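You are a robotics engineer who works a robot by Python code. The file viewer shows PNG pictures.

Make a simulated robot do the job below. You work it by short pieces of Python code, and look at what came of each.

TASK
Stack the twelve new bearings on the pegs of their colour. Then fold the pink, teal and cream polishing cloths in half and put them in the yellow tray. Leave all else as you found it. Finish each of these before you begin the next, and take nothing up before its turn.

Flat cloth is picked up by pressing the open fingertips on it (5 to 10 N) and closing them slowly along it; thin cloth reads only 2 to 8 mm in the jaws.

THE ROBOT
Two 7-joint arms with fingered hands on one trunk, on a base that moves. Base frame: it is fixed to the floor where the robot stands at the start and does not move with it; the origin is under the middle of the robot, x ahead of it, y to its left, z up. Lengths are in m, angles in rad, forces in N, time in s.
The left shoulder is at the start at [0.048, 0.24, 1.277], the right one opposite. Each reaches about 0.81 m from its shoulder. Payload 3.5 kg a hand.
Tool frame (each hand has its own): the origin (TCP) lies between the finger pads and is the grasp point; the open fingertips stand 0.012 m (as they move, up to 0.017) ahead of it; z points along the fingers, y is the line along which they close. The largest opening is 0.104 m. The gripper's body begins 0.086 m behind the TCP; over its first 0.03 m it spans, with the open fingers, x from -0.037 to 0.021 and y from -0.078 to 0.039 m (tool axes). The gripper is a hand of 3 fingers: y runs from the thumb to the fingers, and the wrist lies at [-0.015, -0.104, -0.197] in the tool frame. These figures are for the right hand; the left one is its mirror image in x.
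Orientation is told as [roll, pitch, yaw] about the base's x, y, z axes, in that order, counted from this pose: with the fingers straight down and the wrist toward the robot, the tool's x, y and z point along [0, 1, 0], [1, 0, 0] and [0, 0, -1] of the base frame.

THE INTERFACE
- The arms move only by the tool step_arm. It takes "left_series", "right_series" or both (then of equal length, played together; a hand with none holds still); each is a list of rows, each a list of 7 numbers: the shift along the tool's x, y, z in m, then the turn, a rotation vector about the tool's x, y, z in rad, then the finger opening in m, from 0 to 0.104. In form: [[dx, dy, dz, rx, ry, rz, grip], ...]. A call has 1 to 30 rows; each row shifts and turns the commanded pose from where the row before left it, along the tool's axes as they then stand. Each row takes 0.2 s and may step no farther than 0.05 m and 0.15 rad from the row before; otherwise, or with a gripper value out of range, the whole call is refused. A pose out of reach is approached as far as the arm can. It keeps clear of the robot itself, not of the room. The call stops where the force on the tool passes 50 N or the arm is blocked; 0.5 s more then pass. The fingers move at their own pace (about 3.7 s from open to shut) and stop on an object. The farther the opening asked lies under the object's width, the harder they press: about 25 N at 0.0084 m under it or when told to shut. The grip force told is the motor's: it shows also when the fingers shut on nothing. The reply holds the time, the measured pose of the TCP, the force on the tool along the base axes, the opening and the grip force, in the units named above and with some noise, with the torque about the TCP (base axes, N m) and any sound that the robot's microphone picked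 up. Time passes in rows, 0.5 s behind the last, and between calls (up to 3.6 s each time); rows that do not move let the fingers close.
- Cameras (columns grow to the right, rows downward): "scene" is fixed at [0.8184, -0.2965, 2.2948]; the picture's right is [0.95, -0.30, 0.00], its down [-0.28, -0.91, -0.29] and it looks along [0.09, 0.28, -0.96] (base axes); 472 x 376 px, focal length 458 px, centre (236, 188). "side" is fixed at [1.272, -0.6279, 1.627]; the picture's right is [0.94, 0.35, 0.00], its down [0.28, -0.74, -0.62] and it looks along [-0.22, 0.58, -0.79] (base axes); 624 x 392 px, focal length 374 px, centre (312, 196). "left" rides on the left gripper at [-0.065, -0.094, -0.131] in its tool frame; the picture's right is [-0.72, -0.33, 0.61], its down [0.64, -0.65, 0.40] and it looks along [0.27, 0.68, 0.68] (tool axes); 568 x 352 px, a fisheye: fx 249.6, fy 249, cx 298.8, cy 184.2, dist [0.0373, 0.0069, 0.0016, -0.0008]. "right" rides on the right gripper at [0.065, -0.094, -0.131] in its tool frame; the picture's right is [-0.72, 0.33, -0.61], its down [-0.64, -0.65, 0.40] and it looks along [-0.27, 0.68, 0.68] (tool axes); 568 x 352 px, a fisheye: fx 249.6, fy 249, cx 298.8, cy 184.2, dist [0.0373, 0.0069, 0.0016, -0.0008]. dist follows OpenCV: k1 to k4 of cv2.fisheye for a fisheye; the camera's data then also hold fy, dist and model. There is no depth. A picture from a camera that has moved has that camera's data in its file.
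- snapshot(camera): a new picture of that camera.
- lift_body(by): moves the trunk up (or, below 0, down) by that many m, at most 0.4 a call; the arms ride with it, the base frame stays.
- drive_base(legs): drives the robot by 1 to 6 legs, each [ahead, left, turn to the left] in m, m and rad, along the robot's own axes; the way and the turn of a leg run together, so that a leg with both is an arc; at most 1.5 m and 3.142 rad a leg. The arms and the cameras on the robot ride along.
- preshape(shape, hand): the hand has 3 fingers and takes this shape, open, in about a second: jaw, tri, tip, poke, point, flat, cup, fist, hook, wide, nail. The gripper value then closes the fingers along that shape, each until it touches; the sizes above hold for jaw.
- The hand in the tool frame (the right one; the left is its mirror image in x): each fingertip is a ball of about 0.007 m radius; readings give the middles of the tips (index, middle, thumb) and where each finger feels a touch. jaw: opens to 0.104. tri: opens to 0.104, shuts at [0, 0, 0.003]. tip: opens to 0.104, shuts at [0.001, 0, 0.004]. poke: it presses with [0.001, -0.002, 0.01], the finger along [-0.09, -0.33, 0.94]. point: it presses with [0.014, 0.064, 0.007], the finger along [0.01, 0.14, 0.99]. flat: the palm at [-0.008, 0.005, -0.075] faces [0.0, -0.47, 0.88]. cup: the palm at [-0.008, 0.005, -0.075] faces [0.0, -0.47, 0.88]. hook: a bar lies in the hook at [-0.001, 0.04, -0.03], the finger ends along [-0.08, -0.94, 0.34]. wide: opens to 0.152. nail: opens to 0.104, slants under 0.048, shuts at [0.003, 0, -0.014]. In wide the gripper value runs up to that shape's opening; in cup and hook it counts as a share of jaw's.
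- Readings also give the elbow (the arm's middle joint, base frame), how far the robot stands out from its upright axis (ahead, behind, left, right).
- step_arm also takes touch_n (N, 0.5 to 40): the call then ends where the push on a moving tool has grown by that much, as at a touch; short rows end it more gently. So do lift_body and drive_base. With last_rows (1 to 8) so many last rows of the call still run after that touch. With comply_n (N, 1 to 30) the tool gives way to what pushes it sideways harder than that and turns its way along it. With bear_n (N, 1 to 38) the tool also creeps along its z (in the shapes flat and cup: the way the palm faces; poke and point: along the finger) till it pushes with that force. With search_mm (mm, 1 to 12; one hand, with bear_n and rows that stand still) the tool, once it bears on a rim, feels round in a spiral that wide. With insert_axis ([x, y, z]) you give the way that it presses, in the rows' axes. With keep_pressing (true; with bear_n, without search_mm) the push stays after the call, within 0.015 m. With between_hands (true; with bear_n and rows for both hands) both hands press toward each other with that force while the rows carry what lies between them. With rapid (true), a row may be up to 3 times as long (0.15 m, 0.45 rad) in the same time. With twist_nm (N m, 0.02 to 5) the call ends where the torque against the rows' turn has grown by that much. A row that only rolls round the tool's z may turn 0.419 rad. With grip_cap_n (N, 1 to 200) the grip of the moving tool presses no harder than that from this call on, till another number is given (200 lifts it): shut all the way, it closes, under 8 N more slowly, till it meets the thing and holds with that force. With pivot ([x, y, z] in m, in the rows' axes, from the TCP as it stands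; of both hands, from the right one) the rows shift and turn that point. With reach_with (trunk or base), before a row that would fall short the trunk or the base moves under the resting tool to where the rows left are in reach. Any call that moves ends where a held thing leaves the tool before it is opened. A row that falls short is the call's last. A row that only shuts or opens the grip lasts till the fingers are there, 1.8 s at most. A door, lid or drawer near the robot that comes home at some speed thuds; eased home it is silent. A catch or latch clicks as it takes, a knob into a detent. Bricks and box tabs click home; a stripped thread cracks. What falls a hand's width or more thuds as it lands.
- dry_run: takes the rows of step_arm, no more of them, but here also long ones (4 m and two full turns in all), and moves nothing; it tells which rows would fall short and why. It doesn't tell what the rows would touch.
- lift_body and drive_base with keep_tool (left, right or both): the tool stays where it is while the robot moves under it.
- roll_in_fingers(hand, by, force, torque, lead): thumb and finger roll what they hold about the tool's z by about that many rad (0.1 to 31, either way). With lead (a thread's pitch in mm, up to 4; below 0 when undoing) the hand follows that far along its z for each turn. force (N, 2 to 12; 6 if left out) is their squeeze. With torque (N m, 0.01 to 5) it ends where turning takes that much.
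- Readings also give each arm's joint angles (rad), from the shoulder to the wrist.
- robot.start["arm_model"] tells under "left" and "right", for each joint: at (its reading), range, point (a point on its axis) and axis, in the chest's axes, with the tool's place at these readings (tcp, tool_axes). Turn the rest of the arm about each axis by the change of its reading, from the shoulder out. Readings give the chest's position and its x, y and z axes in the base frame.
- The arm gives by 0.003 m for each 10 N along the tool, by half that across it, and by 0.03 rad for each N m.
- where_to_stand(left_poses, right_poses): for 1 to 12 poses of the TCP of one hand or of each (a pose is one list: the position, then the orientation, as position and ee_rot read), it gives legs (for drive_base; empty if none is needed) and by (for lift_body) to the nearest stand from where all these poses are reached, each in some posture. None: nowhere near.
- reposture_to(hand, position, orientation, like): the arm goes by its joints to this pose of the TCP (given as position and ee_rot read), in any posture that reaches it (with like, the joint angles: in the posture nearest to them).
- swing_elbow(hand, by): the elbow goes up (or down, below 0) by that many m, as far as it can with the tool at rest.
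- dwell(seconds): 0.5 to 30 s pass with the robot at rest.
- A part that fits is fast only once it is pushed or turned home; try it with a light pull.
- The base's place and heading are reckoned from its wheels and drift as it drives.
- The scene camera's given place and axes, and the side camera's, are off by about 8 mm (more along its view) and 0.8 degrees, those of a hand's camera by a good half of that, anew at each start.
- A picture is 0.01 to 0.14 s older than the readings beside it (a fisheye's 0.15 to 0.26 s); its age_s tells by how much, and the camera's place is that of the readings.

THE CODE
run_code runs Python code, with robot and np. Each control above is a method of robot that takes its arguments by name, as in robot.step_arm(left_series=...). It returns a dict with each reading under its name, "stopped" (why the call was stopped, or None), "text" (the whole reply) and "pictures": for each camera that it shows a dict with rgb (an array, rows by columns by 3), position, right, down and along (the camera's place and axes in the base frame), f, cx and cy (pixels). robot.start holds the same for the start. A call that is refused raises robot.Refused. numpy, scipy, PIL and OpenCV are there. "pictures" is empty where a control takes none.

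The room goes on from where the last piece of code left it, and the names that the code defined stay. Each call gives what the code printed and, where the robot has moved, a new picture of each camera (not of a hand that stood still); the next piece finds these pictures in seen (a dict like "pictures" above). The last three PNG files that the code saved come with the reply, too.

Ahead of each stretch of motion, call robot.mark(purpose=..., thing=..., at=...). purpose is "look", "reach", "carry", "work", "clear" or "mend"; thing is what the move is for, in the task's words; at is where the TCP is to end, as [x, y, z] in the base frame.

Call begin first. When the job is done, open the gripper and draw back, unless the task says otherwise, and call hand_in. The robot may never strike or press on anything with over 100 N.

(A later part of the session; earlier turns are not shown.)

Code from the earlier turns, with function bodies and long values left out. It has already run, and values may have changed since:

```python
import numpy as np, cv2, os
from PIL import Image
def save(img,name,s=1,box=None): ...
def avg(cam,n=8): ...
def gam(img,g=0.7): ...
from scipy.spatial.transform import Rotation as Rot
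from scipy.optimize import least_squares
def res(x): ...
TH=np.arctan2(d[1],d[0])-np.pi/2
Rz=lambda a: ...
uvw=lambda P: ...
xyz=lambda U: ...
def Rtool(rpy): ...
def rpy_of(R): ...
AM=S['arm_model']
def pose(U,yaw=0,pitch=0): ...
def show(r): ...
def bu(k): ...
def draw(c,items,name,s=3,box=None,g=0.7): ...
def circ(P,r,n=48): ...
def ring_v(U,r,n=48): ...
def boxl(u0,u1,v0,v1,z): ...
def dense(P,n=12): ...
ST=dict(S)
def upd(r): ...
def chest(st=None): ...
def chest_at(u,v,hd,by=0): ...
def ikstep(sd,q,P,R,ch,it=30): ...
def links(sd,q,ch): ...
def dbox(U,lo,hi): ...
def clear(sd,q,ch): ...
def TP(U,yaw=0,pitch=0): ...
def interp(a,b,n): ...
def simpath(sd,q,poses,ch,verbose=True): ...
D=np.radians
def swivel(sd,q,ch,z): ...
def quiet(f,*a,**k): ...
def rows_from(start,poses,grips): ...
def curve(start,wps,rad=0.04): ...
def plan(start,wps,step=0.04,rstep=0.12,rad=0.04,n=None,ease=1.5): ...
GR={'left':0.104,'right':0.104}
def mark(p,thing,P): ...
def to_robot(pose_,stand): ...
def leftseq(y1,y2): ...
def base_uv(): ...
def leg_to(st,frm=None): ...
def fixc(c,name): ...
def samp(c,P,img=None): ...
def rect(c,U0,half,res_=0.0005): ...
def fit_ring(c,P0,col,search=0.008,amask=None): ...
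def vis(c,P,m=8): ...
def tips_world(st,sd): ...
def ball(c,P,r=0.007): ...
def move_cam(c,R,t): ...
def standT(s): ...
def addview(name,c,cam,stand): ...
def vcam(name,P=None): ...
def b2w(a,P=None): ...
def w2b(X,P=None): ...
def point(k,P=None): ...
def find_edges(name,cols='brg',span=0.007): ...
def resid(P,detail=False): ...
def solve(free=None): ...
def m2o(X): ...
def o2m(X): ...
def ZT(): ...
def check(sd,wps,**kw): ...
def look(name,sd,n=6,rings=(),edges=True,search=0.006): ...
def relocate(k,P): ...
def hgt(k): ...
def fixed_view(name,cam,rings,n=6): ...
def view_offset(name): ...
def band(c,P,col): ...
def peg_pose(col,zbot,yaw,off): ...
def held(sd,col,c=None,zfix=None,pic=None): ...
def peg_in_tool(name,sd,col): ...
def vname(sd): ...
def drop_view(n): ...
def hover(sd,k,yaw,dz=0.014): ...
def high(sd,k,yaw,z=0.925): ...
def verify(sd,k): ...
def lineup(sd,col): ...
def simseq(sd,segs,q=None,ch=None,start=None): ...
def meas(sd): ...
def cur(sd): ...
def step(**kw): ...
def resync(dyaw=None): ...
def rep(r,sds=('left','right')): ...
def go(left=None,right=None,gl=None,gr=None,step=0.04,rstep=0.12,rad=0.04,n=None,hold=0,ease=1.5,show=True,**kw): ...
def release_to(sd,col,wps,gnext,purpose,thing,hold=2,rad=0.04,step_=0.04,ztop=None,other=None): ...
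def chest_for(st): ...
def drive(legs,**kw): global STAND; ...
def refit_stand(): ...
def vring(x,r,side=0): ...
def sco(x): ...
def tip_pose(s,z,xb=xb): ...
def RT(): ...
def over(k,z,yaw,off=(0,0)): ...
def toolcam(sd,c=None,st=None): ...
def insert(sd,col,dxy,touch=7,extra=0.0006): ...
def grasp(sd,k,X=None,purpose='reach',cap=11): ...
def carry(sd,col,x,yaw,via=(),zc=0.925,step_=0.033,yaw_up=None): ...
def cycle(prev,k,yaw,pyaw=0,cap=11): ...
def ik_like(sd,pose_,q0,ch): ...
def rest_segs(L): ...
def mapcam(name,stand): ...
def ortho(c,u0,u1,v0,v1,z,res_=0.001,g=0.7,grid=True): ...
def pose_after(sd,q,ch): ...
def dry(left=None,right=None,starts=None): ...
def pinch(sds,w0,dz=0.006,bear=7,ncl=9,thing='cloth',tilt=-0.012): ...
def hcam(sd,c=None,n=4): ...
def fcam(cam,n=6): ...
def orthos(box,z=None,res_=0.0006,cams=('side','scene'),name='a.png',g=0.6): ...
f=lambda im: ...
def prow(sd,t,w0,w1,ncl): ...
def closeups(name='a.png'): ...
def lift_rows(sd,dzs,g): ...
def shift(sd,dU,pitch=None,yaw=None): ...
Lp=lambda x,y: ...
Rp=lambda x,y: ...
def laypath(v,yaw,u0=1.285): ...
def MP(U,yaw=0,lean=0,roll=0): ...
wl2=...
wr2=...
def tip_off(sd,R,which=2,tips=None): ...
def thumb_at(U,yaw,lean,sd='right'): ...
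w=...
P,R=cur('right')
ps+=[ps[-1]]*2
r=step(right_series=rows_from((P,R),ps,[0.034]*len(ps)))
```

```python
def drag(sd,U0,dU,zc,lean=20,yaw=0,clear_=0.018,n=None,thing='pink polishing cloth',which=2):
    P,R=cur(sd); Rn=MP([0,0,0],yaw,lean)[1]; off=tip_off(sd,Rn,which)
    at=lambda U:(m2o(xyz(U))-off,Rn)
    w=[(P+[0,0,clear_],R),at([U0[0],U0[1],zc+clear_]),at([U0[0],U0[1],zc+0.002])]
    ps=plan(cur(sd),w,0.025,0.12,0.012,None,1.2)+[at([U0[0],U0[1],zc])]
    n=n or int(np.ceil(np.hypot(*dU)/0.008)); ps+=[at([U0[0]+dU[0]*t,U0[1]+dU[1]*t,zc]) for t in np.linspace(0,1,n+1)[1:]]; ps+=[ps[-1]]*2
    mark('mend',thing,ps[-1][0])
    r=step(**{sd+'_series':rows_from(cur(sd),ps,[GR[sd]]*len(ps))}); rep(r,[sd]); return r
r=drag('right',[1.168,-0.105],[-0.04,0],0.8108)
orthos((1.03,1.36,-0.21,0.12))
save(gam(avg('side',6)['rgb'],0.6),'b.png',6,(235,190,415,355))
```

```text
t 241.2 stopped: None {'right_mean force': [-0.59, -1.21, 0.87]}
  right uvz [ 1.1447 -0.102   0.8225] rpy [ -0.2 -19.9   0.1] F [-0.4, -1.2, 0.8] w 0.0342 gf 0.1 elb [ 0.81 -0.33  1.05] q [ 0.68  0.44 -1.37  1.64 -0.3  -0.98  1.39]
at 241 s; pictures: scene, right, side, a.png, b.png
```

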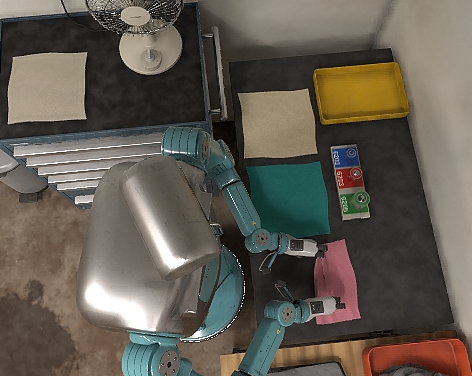

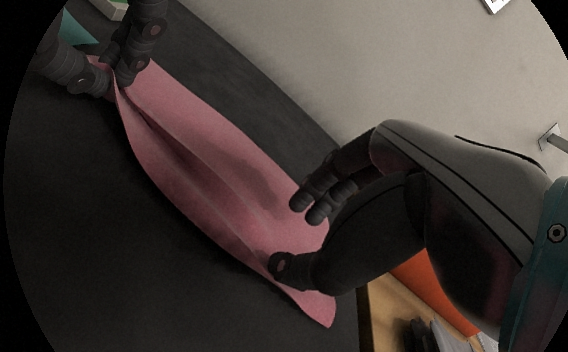

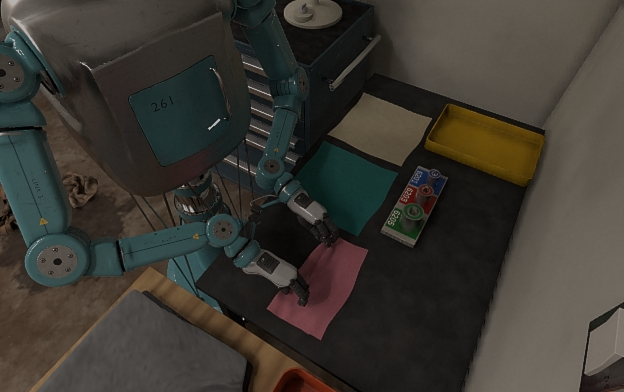

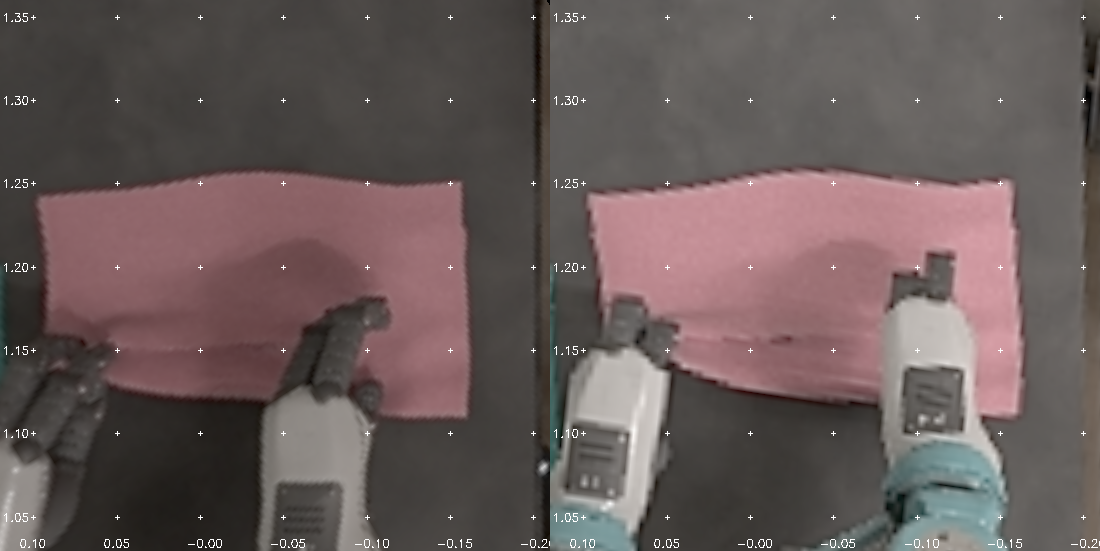

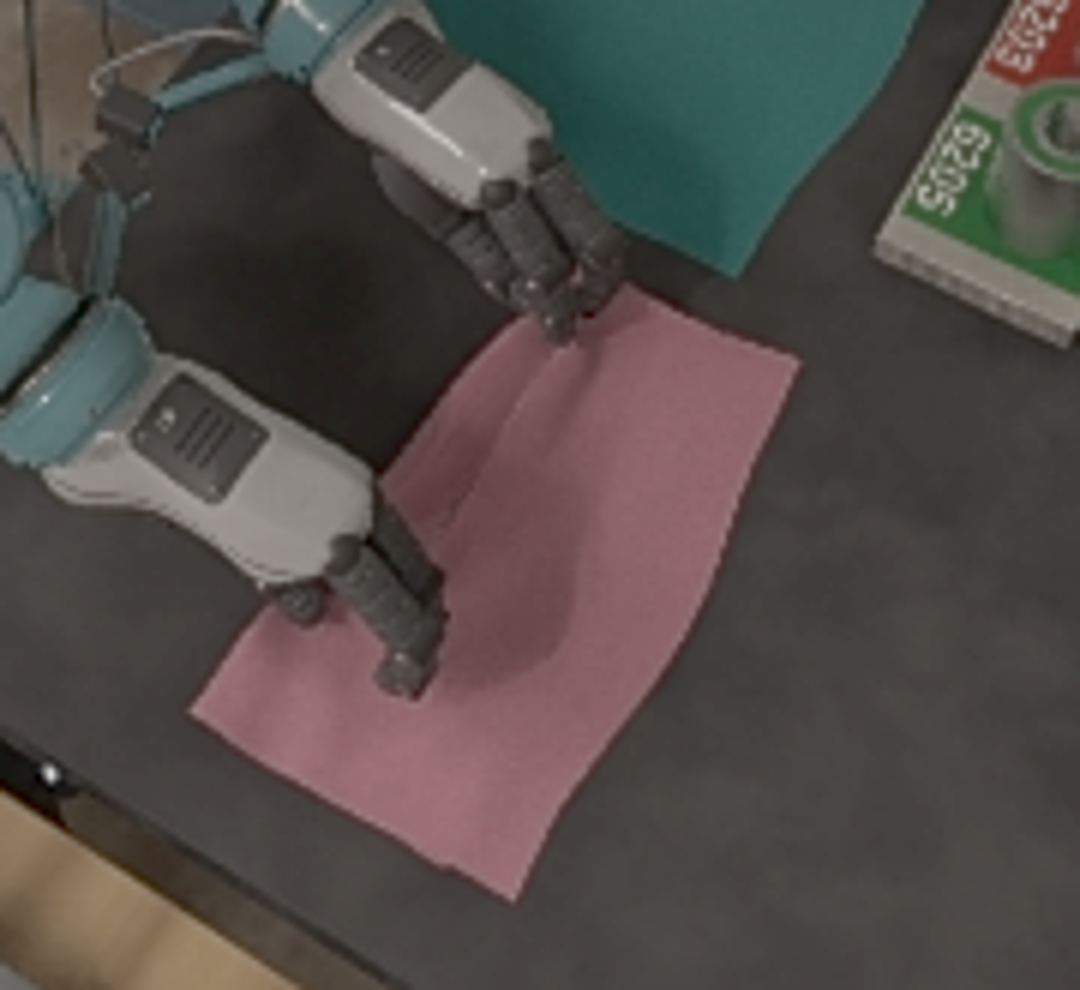

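```python
r=drag('right',[1.165,-0.112],[-0.036,0],0.8104)
orthos((1.03,1.36,-0.21,0.12))
save(gam(avg('side',6)['rgb'],0.6),'b.png',6,(235,190,415,355))
```

```text
t 243.9 stopped: None {'right_mean force': [0.89, -1.33, 2.88]}
  right uvz [ 1.1459 -0.1088  0.8216] rpy [ -0.2 -19.9   0.1] F [1.3, -1.3, 3.4] w 0.0342 gf 0.1 elb [ 0.81 -0.33  1.05] q [ 0.69  0.46 -1.38  1.63 -0.3  -0.96  1.41]
at 244 s; pictures: scene, right, side, a.png, b.png
```

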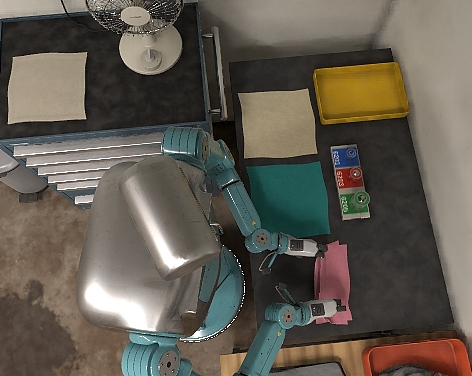

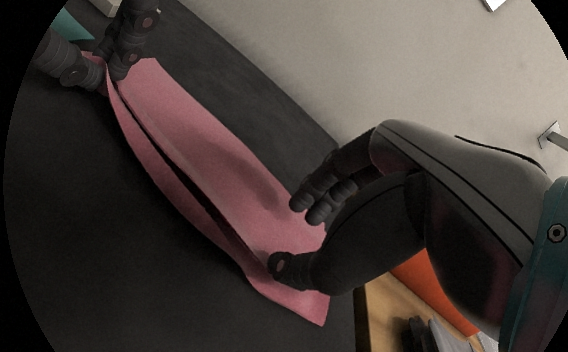

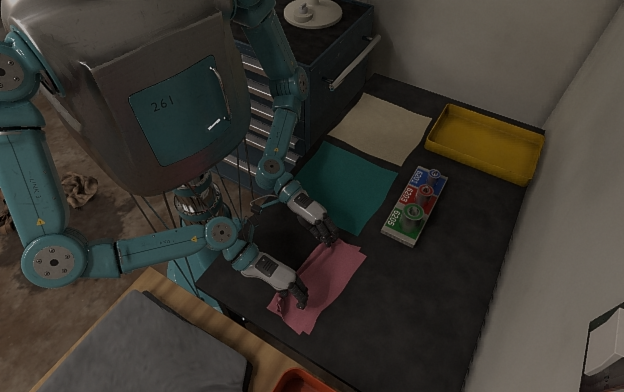

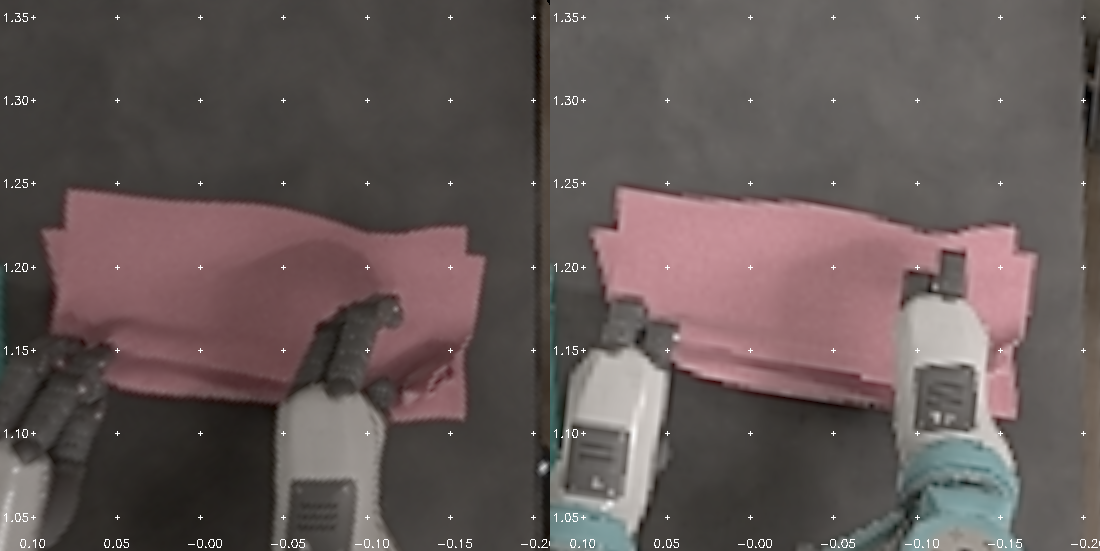

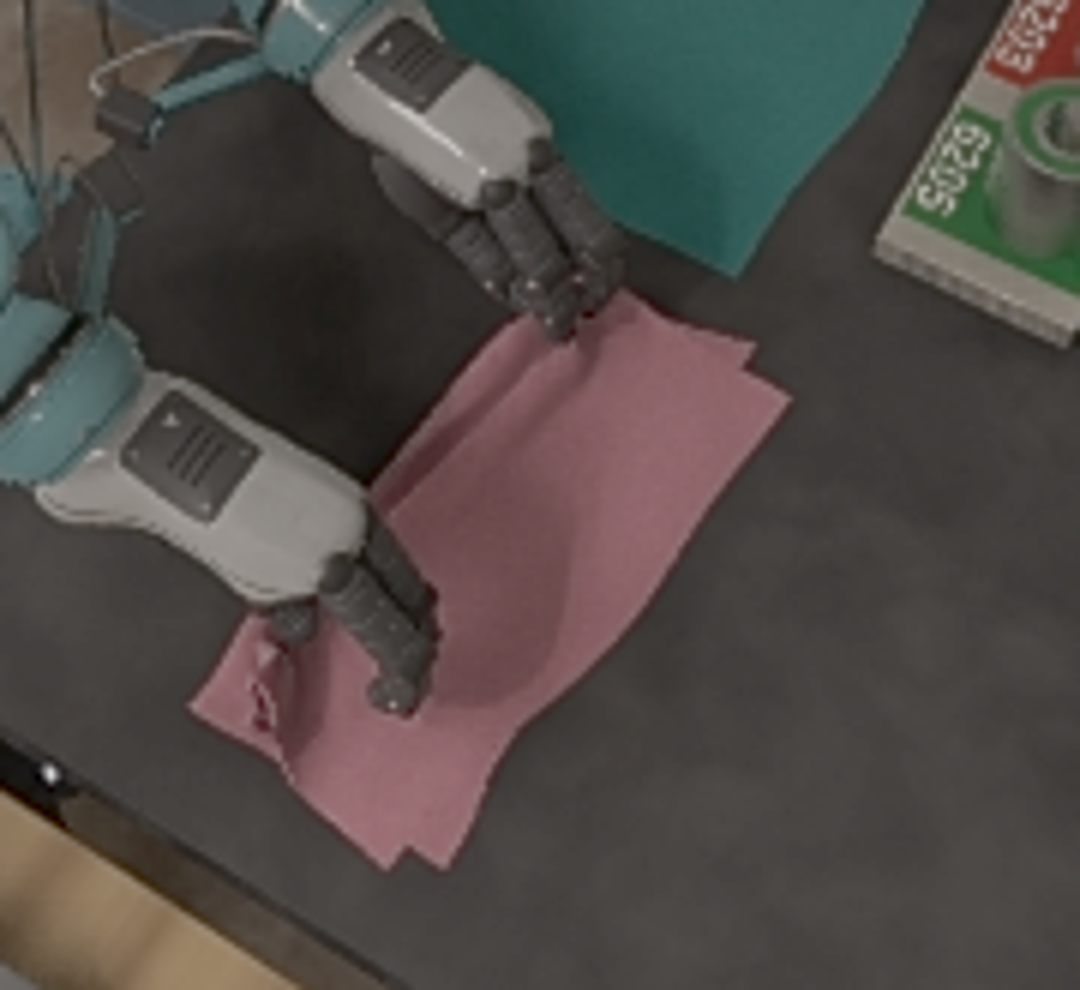

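```python
P,R=cur('right'); ps=[(P+xyz([d,0,0]),R) for d in(0.004,0.009,0.014,0.016)]+[(P+xyz([0.016,0,z]),R) for z in(0.004,0.015,0.035)]
Pl,Rl=cur('left'); pl=[(Pl,Rl)]*4+[(Pl+xyz([0,0,0.003]),Rl),(Pl+xyz([-0.001,0,0.007]),Rl),(Pl+xyz([-0.003,0,0.009]),Rl)]
mark('mend','pink polishing cloth',ps[-1][0])
r=step(right_series=rows_from((P,R),ps,[0.034]*7),left_series=rows_from((Pl,Rl),pl,[0.003]*4+[0.018,0.034,0.034])); rep(r)
wl=[MP([1.125,0.053,0.852],-8,33),MP([1.14,0.07,0.90],-15,15)]; wr=[MP([1.14,-0.14,0.90],0,12),MP([1.10,-0.21,0.96],0,0)]
check('left',wl); check('right',wr)
mark('clear','pink polishing cloth',wl[-1][0])
r=go(left=wl,right=wr,gl=0.05,step=0.03,hold=1)
orthos((1.03,1.36,-0.21,0.12))
save(gam(avg('side',6)['rgb'],0.6),'b.png',6,(235,190,415,355))
```

```text
t 245.7 stopped: None {}
  left uvz [1.1362 0.0568 0.8313] rpy [  0.1 -34.9  -8.1] F [-1.5, -0.3, 0.1] w 0.0319 gf 0.1 elb [0.84 0.35 0.99] q [ 0.2   0.38 -1.02  1.72 -0.97 -1.06  1.52]
  right uvz [ 1.1609 -0.1087  0.8551] rpy [ -0.2 -19.9   0.1] F [-0.5, -1.2, 0.4] w 0.0331 gf 0.2 elb [ 0.83 -0.34  1.06] q [ 0.75  0.46 -1.35  1.69 -0.2  -1.01  1.33]
check left 5 rows; err 0.0001 {'cab': 0.039, 'fan': 0.237, 'wall': 0.355, 'tab': -0.009} elbow [0.89 0.38 1.02] [ 0.35  0.51 -0.89  2.09 -0.2  -1.29  0.99]
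check right 6 rows; err 0.0000 {'cab': 0.522, 'fan': 0.738, 'wall': 0.333, 'tab': 0.063} elbow [ 0.81 -0.43  1.15] [ 1.    0.84 -1.22  2.09  0.59 -1.27  1.01]
t 247.6 stopped: None {}
  left uvz [1.1335 0.0729 0.8996] rpy [  0.  -14.9 -15. ] F [-0.5, -0.2, -0.2] w 0.0479 gf 0.1 elb [0.89 0.38 1.02] q [ 0.35  0.51 -0.89  2.09 -0.2  -1.3   0.98]
  right uvz [ 1.0952 -0.2069  0.9604] rpy [ 0.1 -0.2  0.1] F [0.1, -0.2, -0.2] w 0.0327 gf 0.0 elb [ 0.81 -0.43  1.15] q [ 1.01  0.84 -1.23  2.09  0.59 -1.26  1.02]
at 248 s; pictures: scene, right, left, side, a.png, b.png
```

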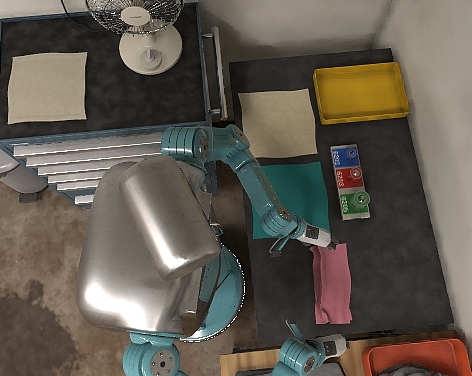

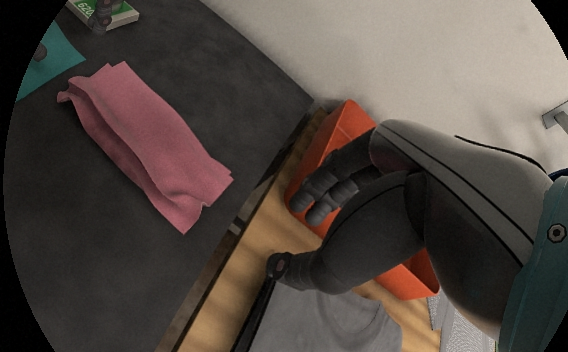

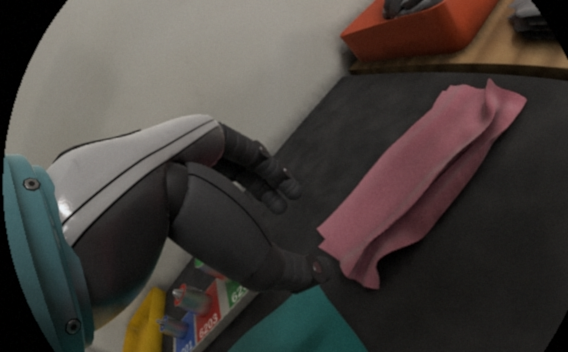

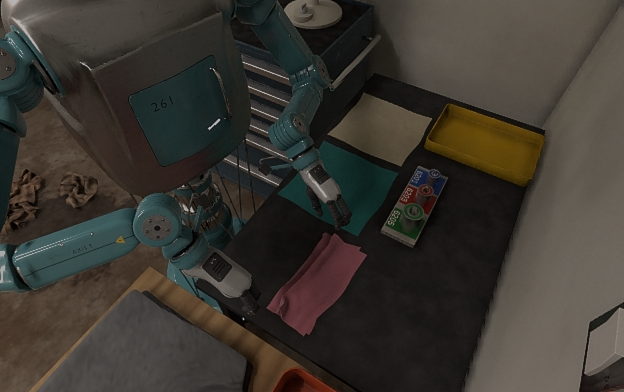

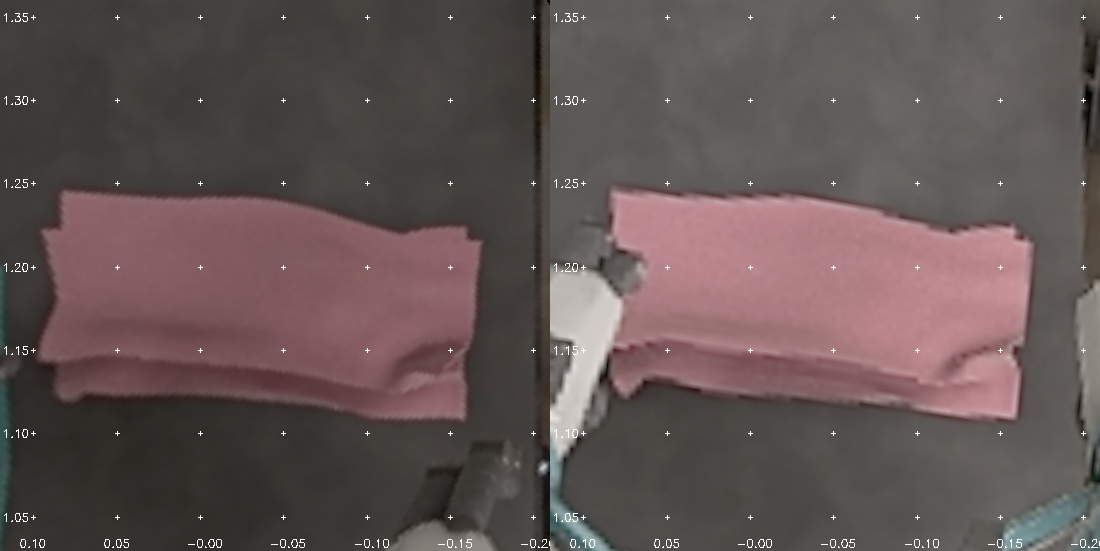

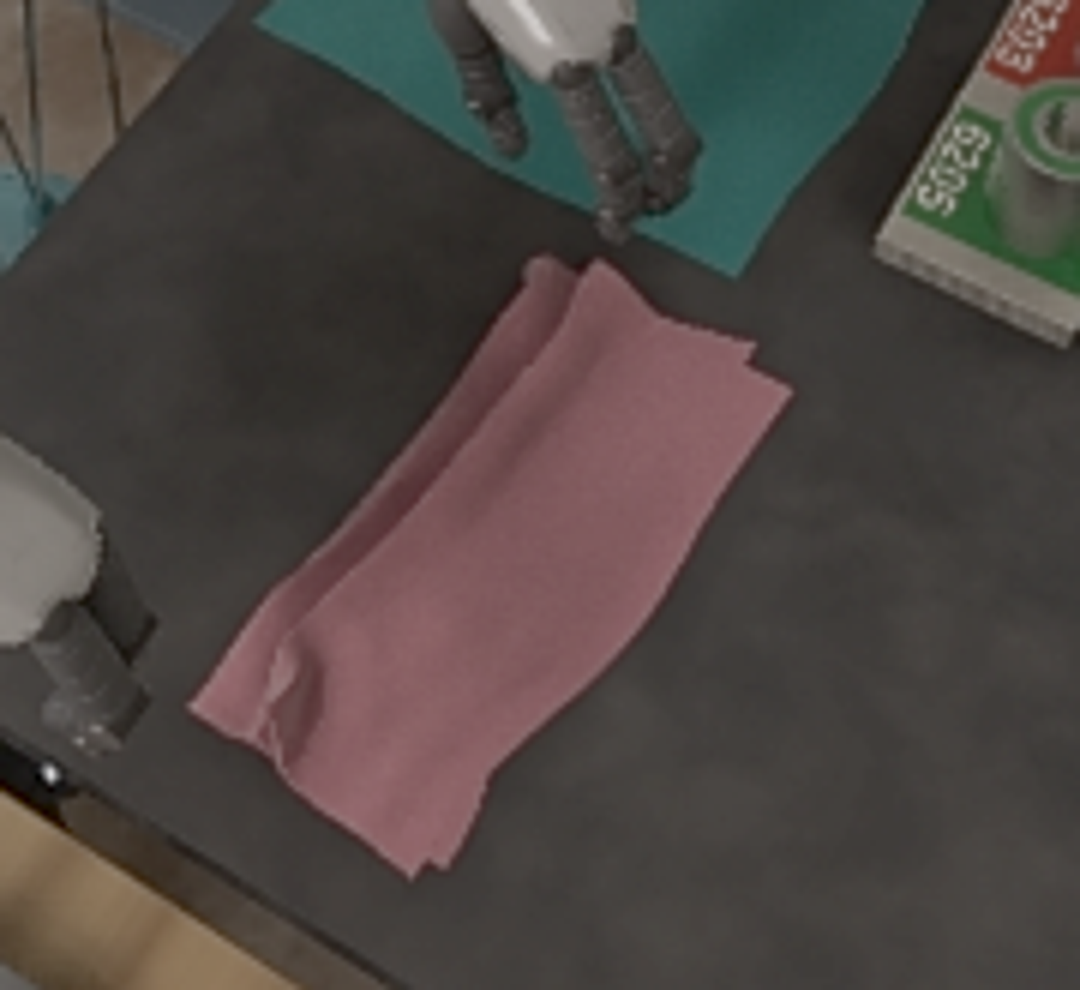

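```python
save(np.concatenate([gam(avg('left',4)['rgb'],0.6)[60:310,300:550],gam(avg('right',4)['rgb'],0.6)[20:270,20:270]],1),'c.png',3)
def shoulder(sd,st,by):
    m=1 if sd=='left' else -1; return np.array([st[0],st[1],0])+Rz(st[2])@np.array([0.046,m*0.2405,1.277+by])
def wrist(sd,U,yaw,lean,roll):
    R=Rz(D(yaw))@Rtool([D(roll),-D(lean),0]); return np.array(U)+R@np.array([0.015 if sd=='left' else -0.015,-0.1044,-0.1973])
def best_ori(sd,U,st,by,ideal=(85,30,0),dmax=0.565):
    sh=shoulder(sd,st,by); Ri=Rz(D(ideal[0]))@Rtool([D(ideal[2]),-D(ideal[1]),0])
    def f(x):
        R=Rz(D(x[0]))@Rtool([D(x[2]),-D(x[1]),0])
        return np.r_[np.degrees(Rot.from_matrix(Ri.T@R).as_rotvec())/30,300*max(0,np.linalg.norm(wrist(sd,U,*x)-sh)-dmax),max(0,x[1]-40)/3]
    s=least_squares(f,np.array(ideal,float)); return np.round(s.x),round(float(np.linalg.norm(s.fun[:3])*30)),round(float(np.linalg.norm(wrist(sd,U,*s.x)-sh)),3)
for dl in(0,0.04,0.08):
  for hd in(40,50,60):
    st=(0.77,0.20,D(hd)); by=-0.06; o=[]
    for sd,U in(('left',[1.27-dl,0.655,0.905]),('left',[1.27-dl,0.56,0.845]),('right',[1.45-dl,0.64,0.905]),('right',[1.45-dl,0.545,0.83])): o.append(best_ori(sd,U,st,by))
    print(dl,hd,o)
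# the trunk's lower outline
sdn=fcam('side'); b=base_uv(); B0=o2m(xyz([b[0],b[1],0])); Rb=Rz(TH+b[2])
def rb(P): return B0+np.array(P)@Rb.T
def rbox(x0,x1,y,z): return rb([[x0,-y,z],[x1,-y,z],[x1,y,z],[x0,y,z],[x0,-y,z]])
draw(sdn,[(rbox(-0.12,0.12,0.15,0.90),(255,255,0)),(rbox(-0.14,0.16,0.19,1.0),(0,255,0)),(circ(B0+[0,0,0.8],0.14),(255,0,255))],'a.png',4,(40,60,320,300),0.55)
```

```text
0 40 [(array([ 76.,  28., -10.]), 17, 0.565), (array([ 72.,  24., -13.]), 23, 0.565), (array([ 67.,  38., -21.]), 36, 0.608), (array([ 65.,  30., -23.]), 37, 0.576)]
0 50 [(array([ 67.,  28., -20.]), 33, 0.565), (array([ 64.,  22., -22.]), 37, 0.565), (array([ 67.,  37., -20.]), 34, 0.569), (array([77., 29., -9.]), 15, 0.565)]
0 60 [(array([ 58.,  30., -31.]), 51, 0.585), (array([ 54.,  23., -33.]), 55, 0.581), (array([80., 31., -5.]), 9, 0.565), (array([84., 30., -1.]), 2, 0.565)]
0.04 40 [(array([82., 29., -3.]), 5, 0.565), (array([79., 26., -6.]), 11, 0.565), (array([ 68.,  38., -19.]), 33, 0.585), (array([ 75.,  29., -12.]), 19, 0.565)]
0.04 50 [(array([ 76.,  28., -10.]), 17, 0.565), (array([ 73.,  24., -12.]), 21, 0.565), (array([78., 32., -8.]), 13, 0.565), (array([84., 30., -2.]), 3, 0.565)]
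0.04 60 [(array([ 67.,  28., -20.]), 32, 0.565), (array([ 66.,  23., -20.]), 34, 0.565), (array([85., 30.,  0.]), 0, 0.559), (array([85., 30.,  0.]), 0, 0.542)]
0.08 40 [(array([85., 30.,  0.]), 0, 0.546), (array([84., 30., -1.]), 1, 0.565), (array([ 72.,  36., -14.]), 24, 0.565), (array([82., 29., -3.]), 5, 0.565)]
0.08 50 [(array([82., 29., -3.]), 5, 0.565), (array([80., 27., -5.]), 10, 0.565), (array([84., 30., -1.]), 1, 0.565), (array([85., 30.,  0.]), 0, 0.544)]
0.08 60 [(array([ 76.,  28., -10.]), 16, 0.565), (array([ 75.,  25., -11.]), 19, 0.565), (array([85., 30.,  0.]), 0, 0.531), (array([85., 30.,  0.]), 0, 0.512)]
at 248 s; pictures: c.png, a.png
```

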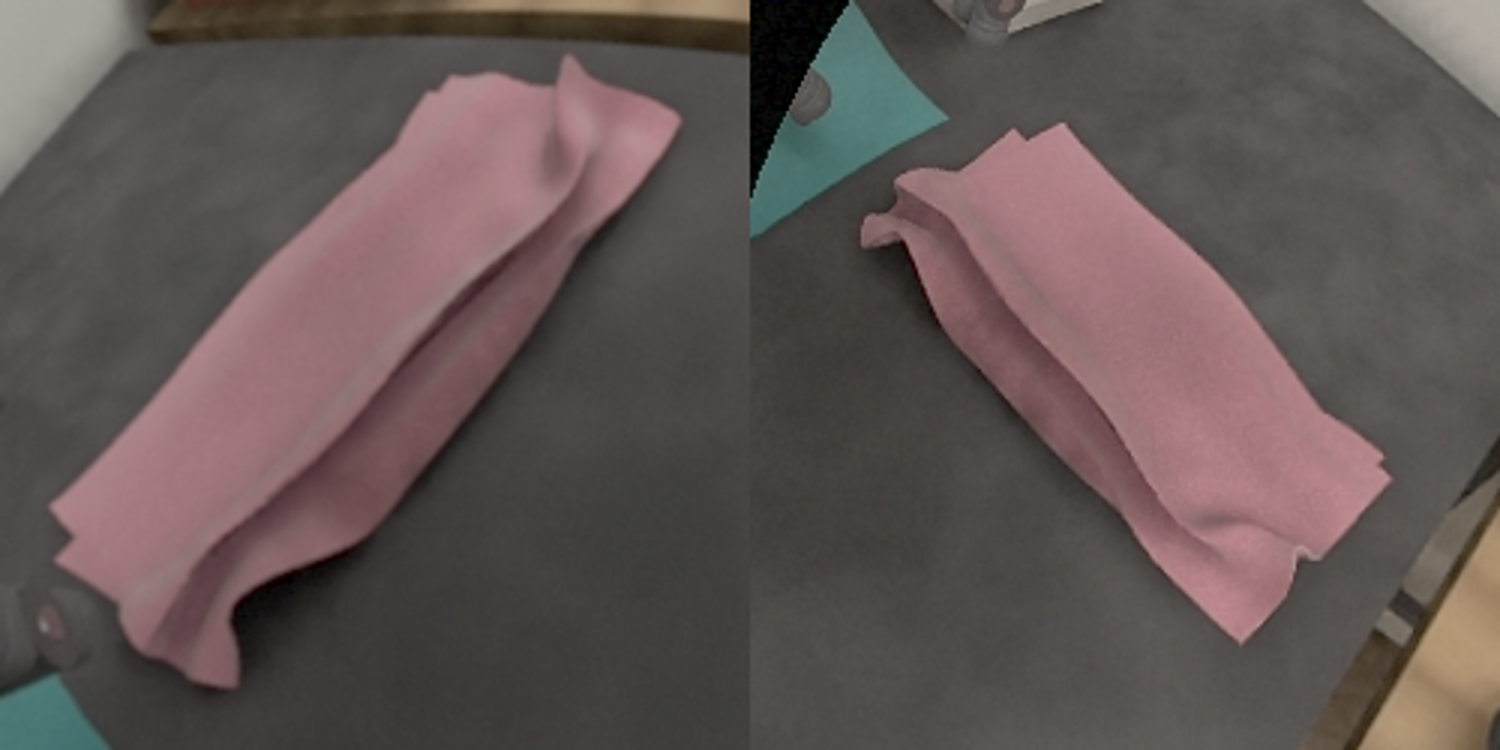

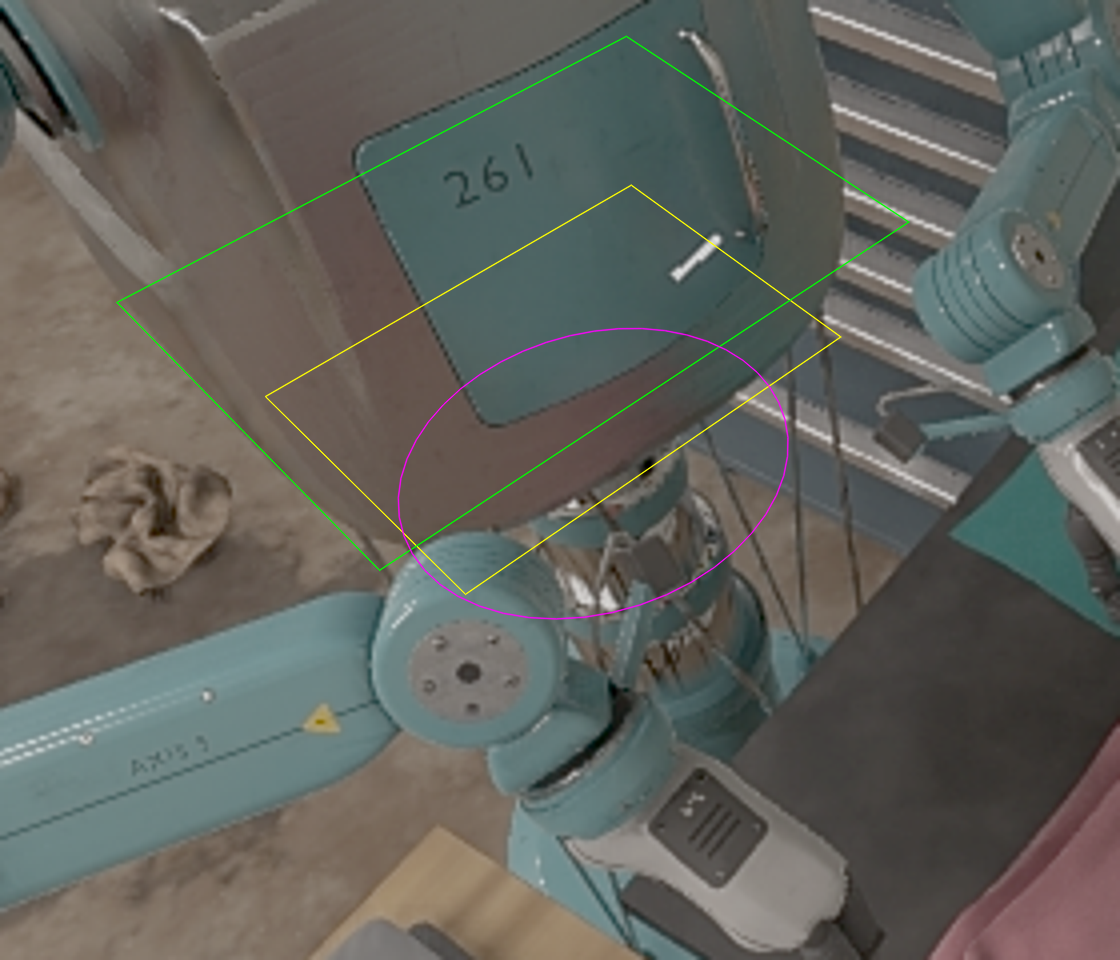

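```python
save(gam(avg('scene')['rgb'] if isinstance(avg('scene',1),dict) else avg('scene')),'s1.png',s=2)
save(gam(avg('side')['rgb'] if isinstance(avg('side',1),dict) else avg('side')),'s2.png',s=2)
orthos((0.90,1.56,-0.22,0.80),res_=0.001,name='a.png')
```

```text
at 248 s; pictures: s1.png, s2.png
```

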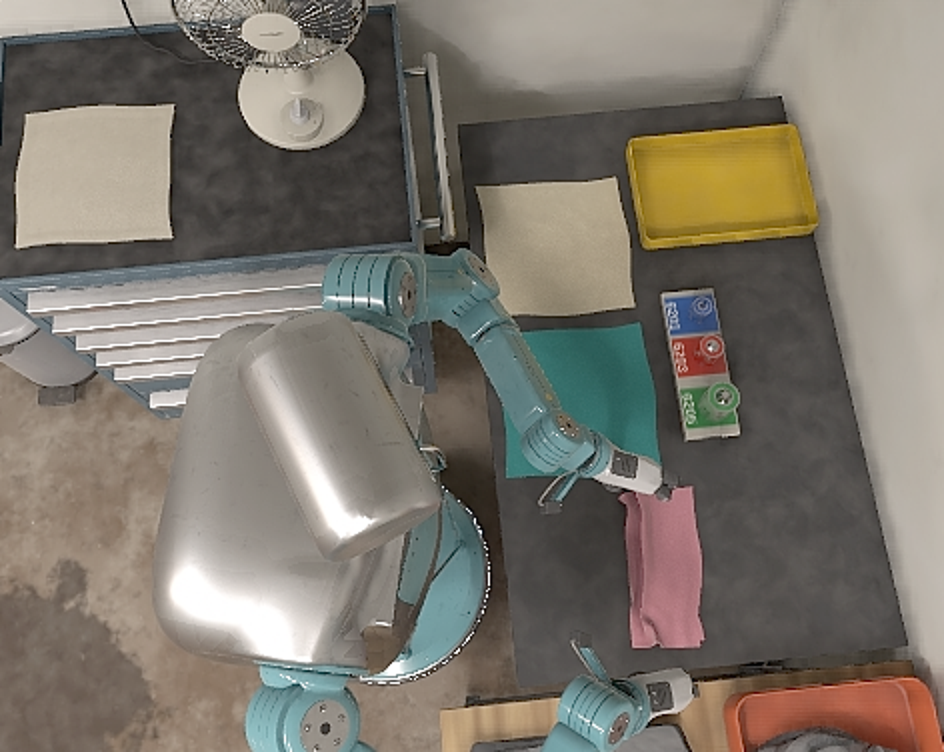

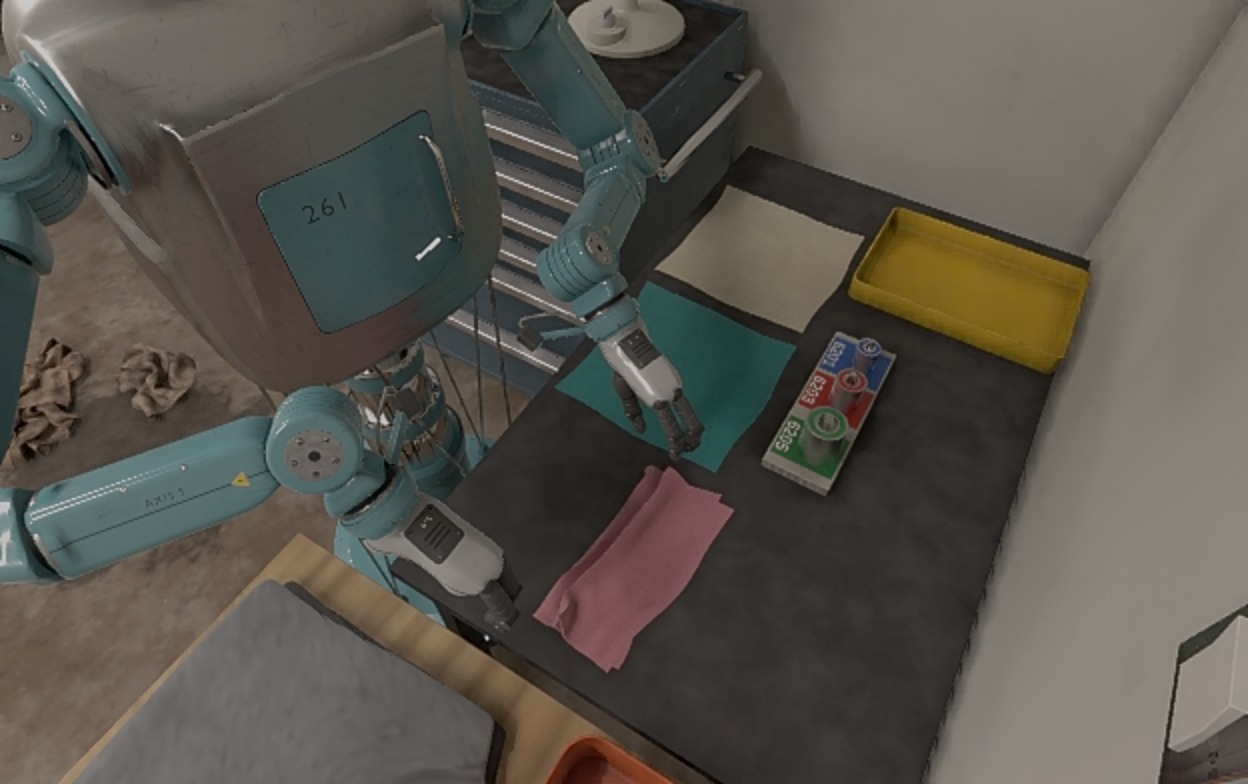

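```python
print({k:ST[k] for k in ST if 'stand' in k or 'chest' in k or 'trunk' in k or 'body' in k})
x,y,h=ST['robot x, y, heading']
Rb=Rz(h)
for z in [1.2,1.1,1.0,0.9,0.85,0.8,0.7,0.6,0.5,0.3]:
    P=np.array([x,y,0])+Rb@np.array([1.3,0.24,z])
    r=robot.where_to_stand(left_poses=[[float(a) for a in P]+[0,-float(D(35)),float(h)]])
    print(z, {k:r[k] for k in r if k in('legs','by')} if r else None)
print(r['text'])
```

```text
{'trunk travel left (down, up)': [-0.372, 0.382], 'stands out': [0.53, 0.24, 0.44, 0.52], 'chest position': [0.6988, -0.0851, 1.278], 'chest axes': [[0.9205, -0.3832, -0.0771], [0.3843, 0.9232, 0.0], [0.0712, -0.0296, 0.997]]}
1.2 {'legs': None, 'by': None}
1.1 {'legs': None, 'by': None}
1.0 {'legs': None, 'by': None}
0.9 {'legs': None, 'by': None}
0.85 {'legs': None, 'by': None}
0.8 {'legs': None, 'by': None}
0.7 {'legs': None, 'by': None}
0.6 {'legs': None, 'by': None}
0.5 {'legs': None, 'by': None}
0.3 {'legs': None, 'by': None}
legs: None
by: None
at 248 s; pictures: scene, side
```

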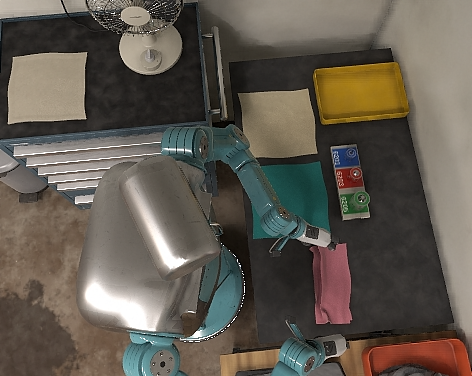

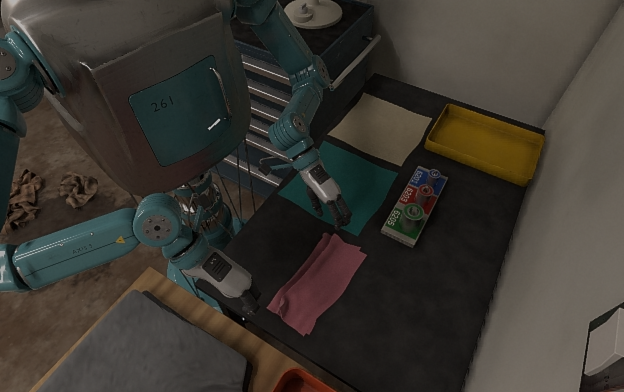

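```python
for z in [1.1,0.95,0.85,0.7,0.55]:
    out=[]
    for d in [0.70,0.75,0.8,0.85,0.9]:
        P=np.array([x,y,0])+Rb@np.array([d,0.24,z])
        r=robot.where_to_stand(left_poses=[[float(a) for a in P]+[0,-float(D(35)),float(h)]])
        out.append((d,r['legs'] and np.round(r['legs'],2).tolist(),r['by']))
    print(z,out)
def wp(p): return [float(a) for a in p[0]]+[float(a) for a in rpy_of(p[1])]
for dl in [0,0.02,0.04]:
    r=robot.where_to_stand(left_poses=[wp(MP([1.29-dl,0.65,0.905],70,28,-15)),wp(MP([1.29-dl,0.55,0.84],70,28,-15))],right_poses=[wp(MP([1.47-dl,0.65,0.905],72,36,-15)),wp(MP([1.47-dl,0.55,0.84],78,32,-8))])
    print(dl,r['legs'],r['by'])
```

```text
1.1 [(0.7, [], 0.0), (0.75, [[0.08, 0.0, 0.0]], 0.0), (0.8, [[0.08, 0.0, 0.0]], -0.1), (0.85, [[0.15, 0.08, 0.0]], -0.1), (0.9, [[0.08, 0.0, 0.0], [0.0, 0.0, -0.52]], -0.1)]
0.95 [(0.7, [], -0.1), (0.75, [], -0.2), (0.8, [[0.08, 0.0, 0.0]], -0.1), (0.85, [[0.15, 0.08, 0.0]], -0.1), (0.9, [[0.08, 0.0, 0.0], [0.0, 0.0, -0.52]], -0.1)]
0.85 [(0.7, [], -0.2), (0.75, [], -0.2), (0.8, [], -0.3), (0.85, [[0.0, 0.0, -0.52]], -0.2), (0.9, [[0.08, 0.0, 0.0], [0.0, 0.0, -0.52]], -0.2)]
0.7 [(0.7, [], -0.3), (0.75, [], -0.3), (0.8, [], -0.3), (0.85, [[0.08, 0.0, 0.0], [0.0, 0.0, -0.52]], -0.2), (0.9, [[0.08, 0.0, 0.0], [0.0, 0.0, -0.52]], -0.2)]
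0.55 [(0.7, [], -0.3), (0.75, [], -0.3), (0.8, [[0.0, 0.08, 0.0], [0.0, 0.0, -1.05]], -0.3), (0.85, [[0.0, 0.08, 0.0], [0.0, 0.0, -1.05]], -0.3), (0.9, None, None)]
0 None None
0.02 None None
0.04 None None
at 248 s; pictures: scene, side
```

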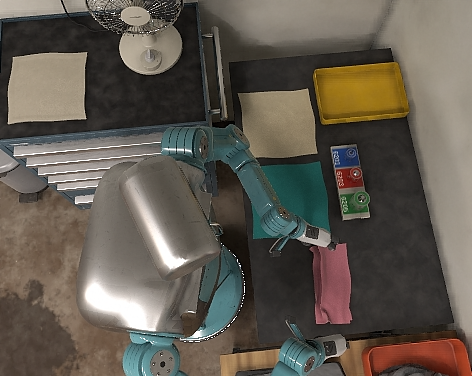

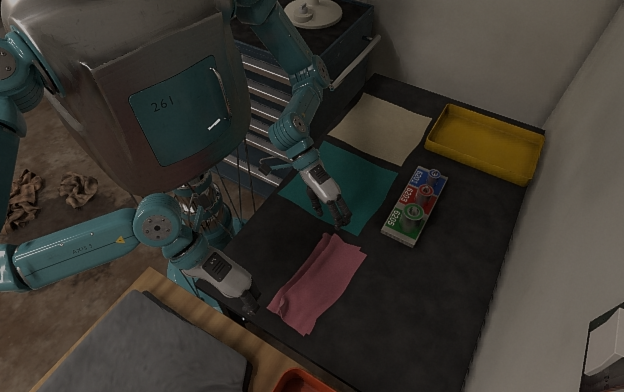

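```python
print({sd:np.round(AM[sd]['range'],2).tolist() for sd in AM})
for d in [0.70,0.75,0.78,0.80,0.82]:
    P=np.array([x,y,0])+Rb@np.array([d,0.24,1.1]); R=Rb@Rtool([0,-D(35),0])
    print(d,end=' '); dry(left=[(P,R)])
    q,e=ik_like('left',(P,R),ST['left_joint angles'],chest()); print('   model',np.round(q,2),round(e,4))
```

```text
{'left': [[-1.15, 2.97], [-0.4, 2.57], [-2.57, 2.57], [0.03, 2.51], [-2.86, 2.86], [-2.01, 2.01], [-3.0, 3.0]], 'right': [[-1.15, 2.97], [-0.4, 2.57], [-2.57, 2.57], [0.03, 2.51], [-2.86, 2.86], [-2.01, 2.01], [-3.0, 3.0]]}
0.7 dry: ['every row is in reach']
   model [ 0.93  0.54 -0.65  1.53  0.17 -0.88  0.7 ] 0.0
0.75 dry: ['every row is in reach']
   model [ 1.06  0.44 -0.69  1.22  0.21 -0.74  0.63] 0.0
0.78 dry: ['every row is in reach']
   model [ 1.16  0.36 -0.71  0.99  0.24 -0.63  0.58] 0.0001
0.8 dry: ['every row is in reach']
   model [ 1.24  0.29 -0.73  0.79  0.29 -0.54  0.52] 0.0001
0.82 dry: ['every row is in reach']
   model [ 1.36  0.19 -0.76  0.47  0.4  -0.39  0.4 ] 0.0002
at 248 s; pictures: scene, side
```

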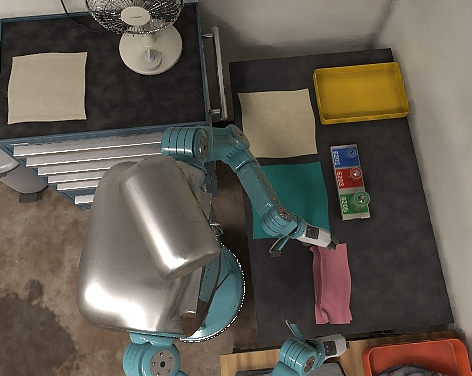

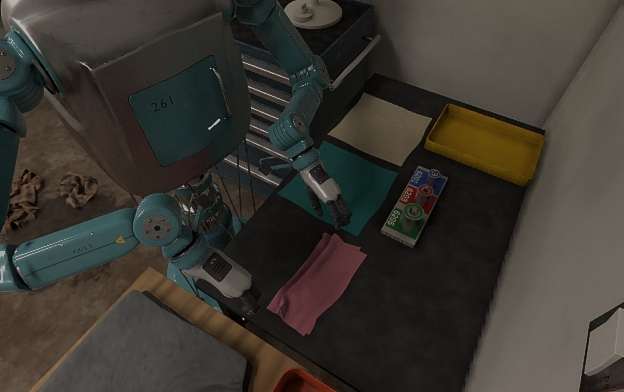

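```python
orthos((1.06,1.30,-0.21,0.14),res_=0.0005,cams=('side','scene','right','left'),name='a.png')
im=Image.open('a.png'); print(im.size)
w=im.size[0]//2
Image.fromarray(np.concatenate([np.array(im)[:,:w],np.array(im)[:,w:2*w]],0)).save('a.png')
a=gam(avg('left',6)['rgb'],0.55); b=gam(avg('right',6)['rgb'],0.55)
save(np.concatenate([a,b],0),'b.png',s=2)
```

```text
(2800, 480)
at 248 s; pictures: a.png, b.png
```

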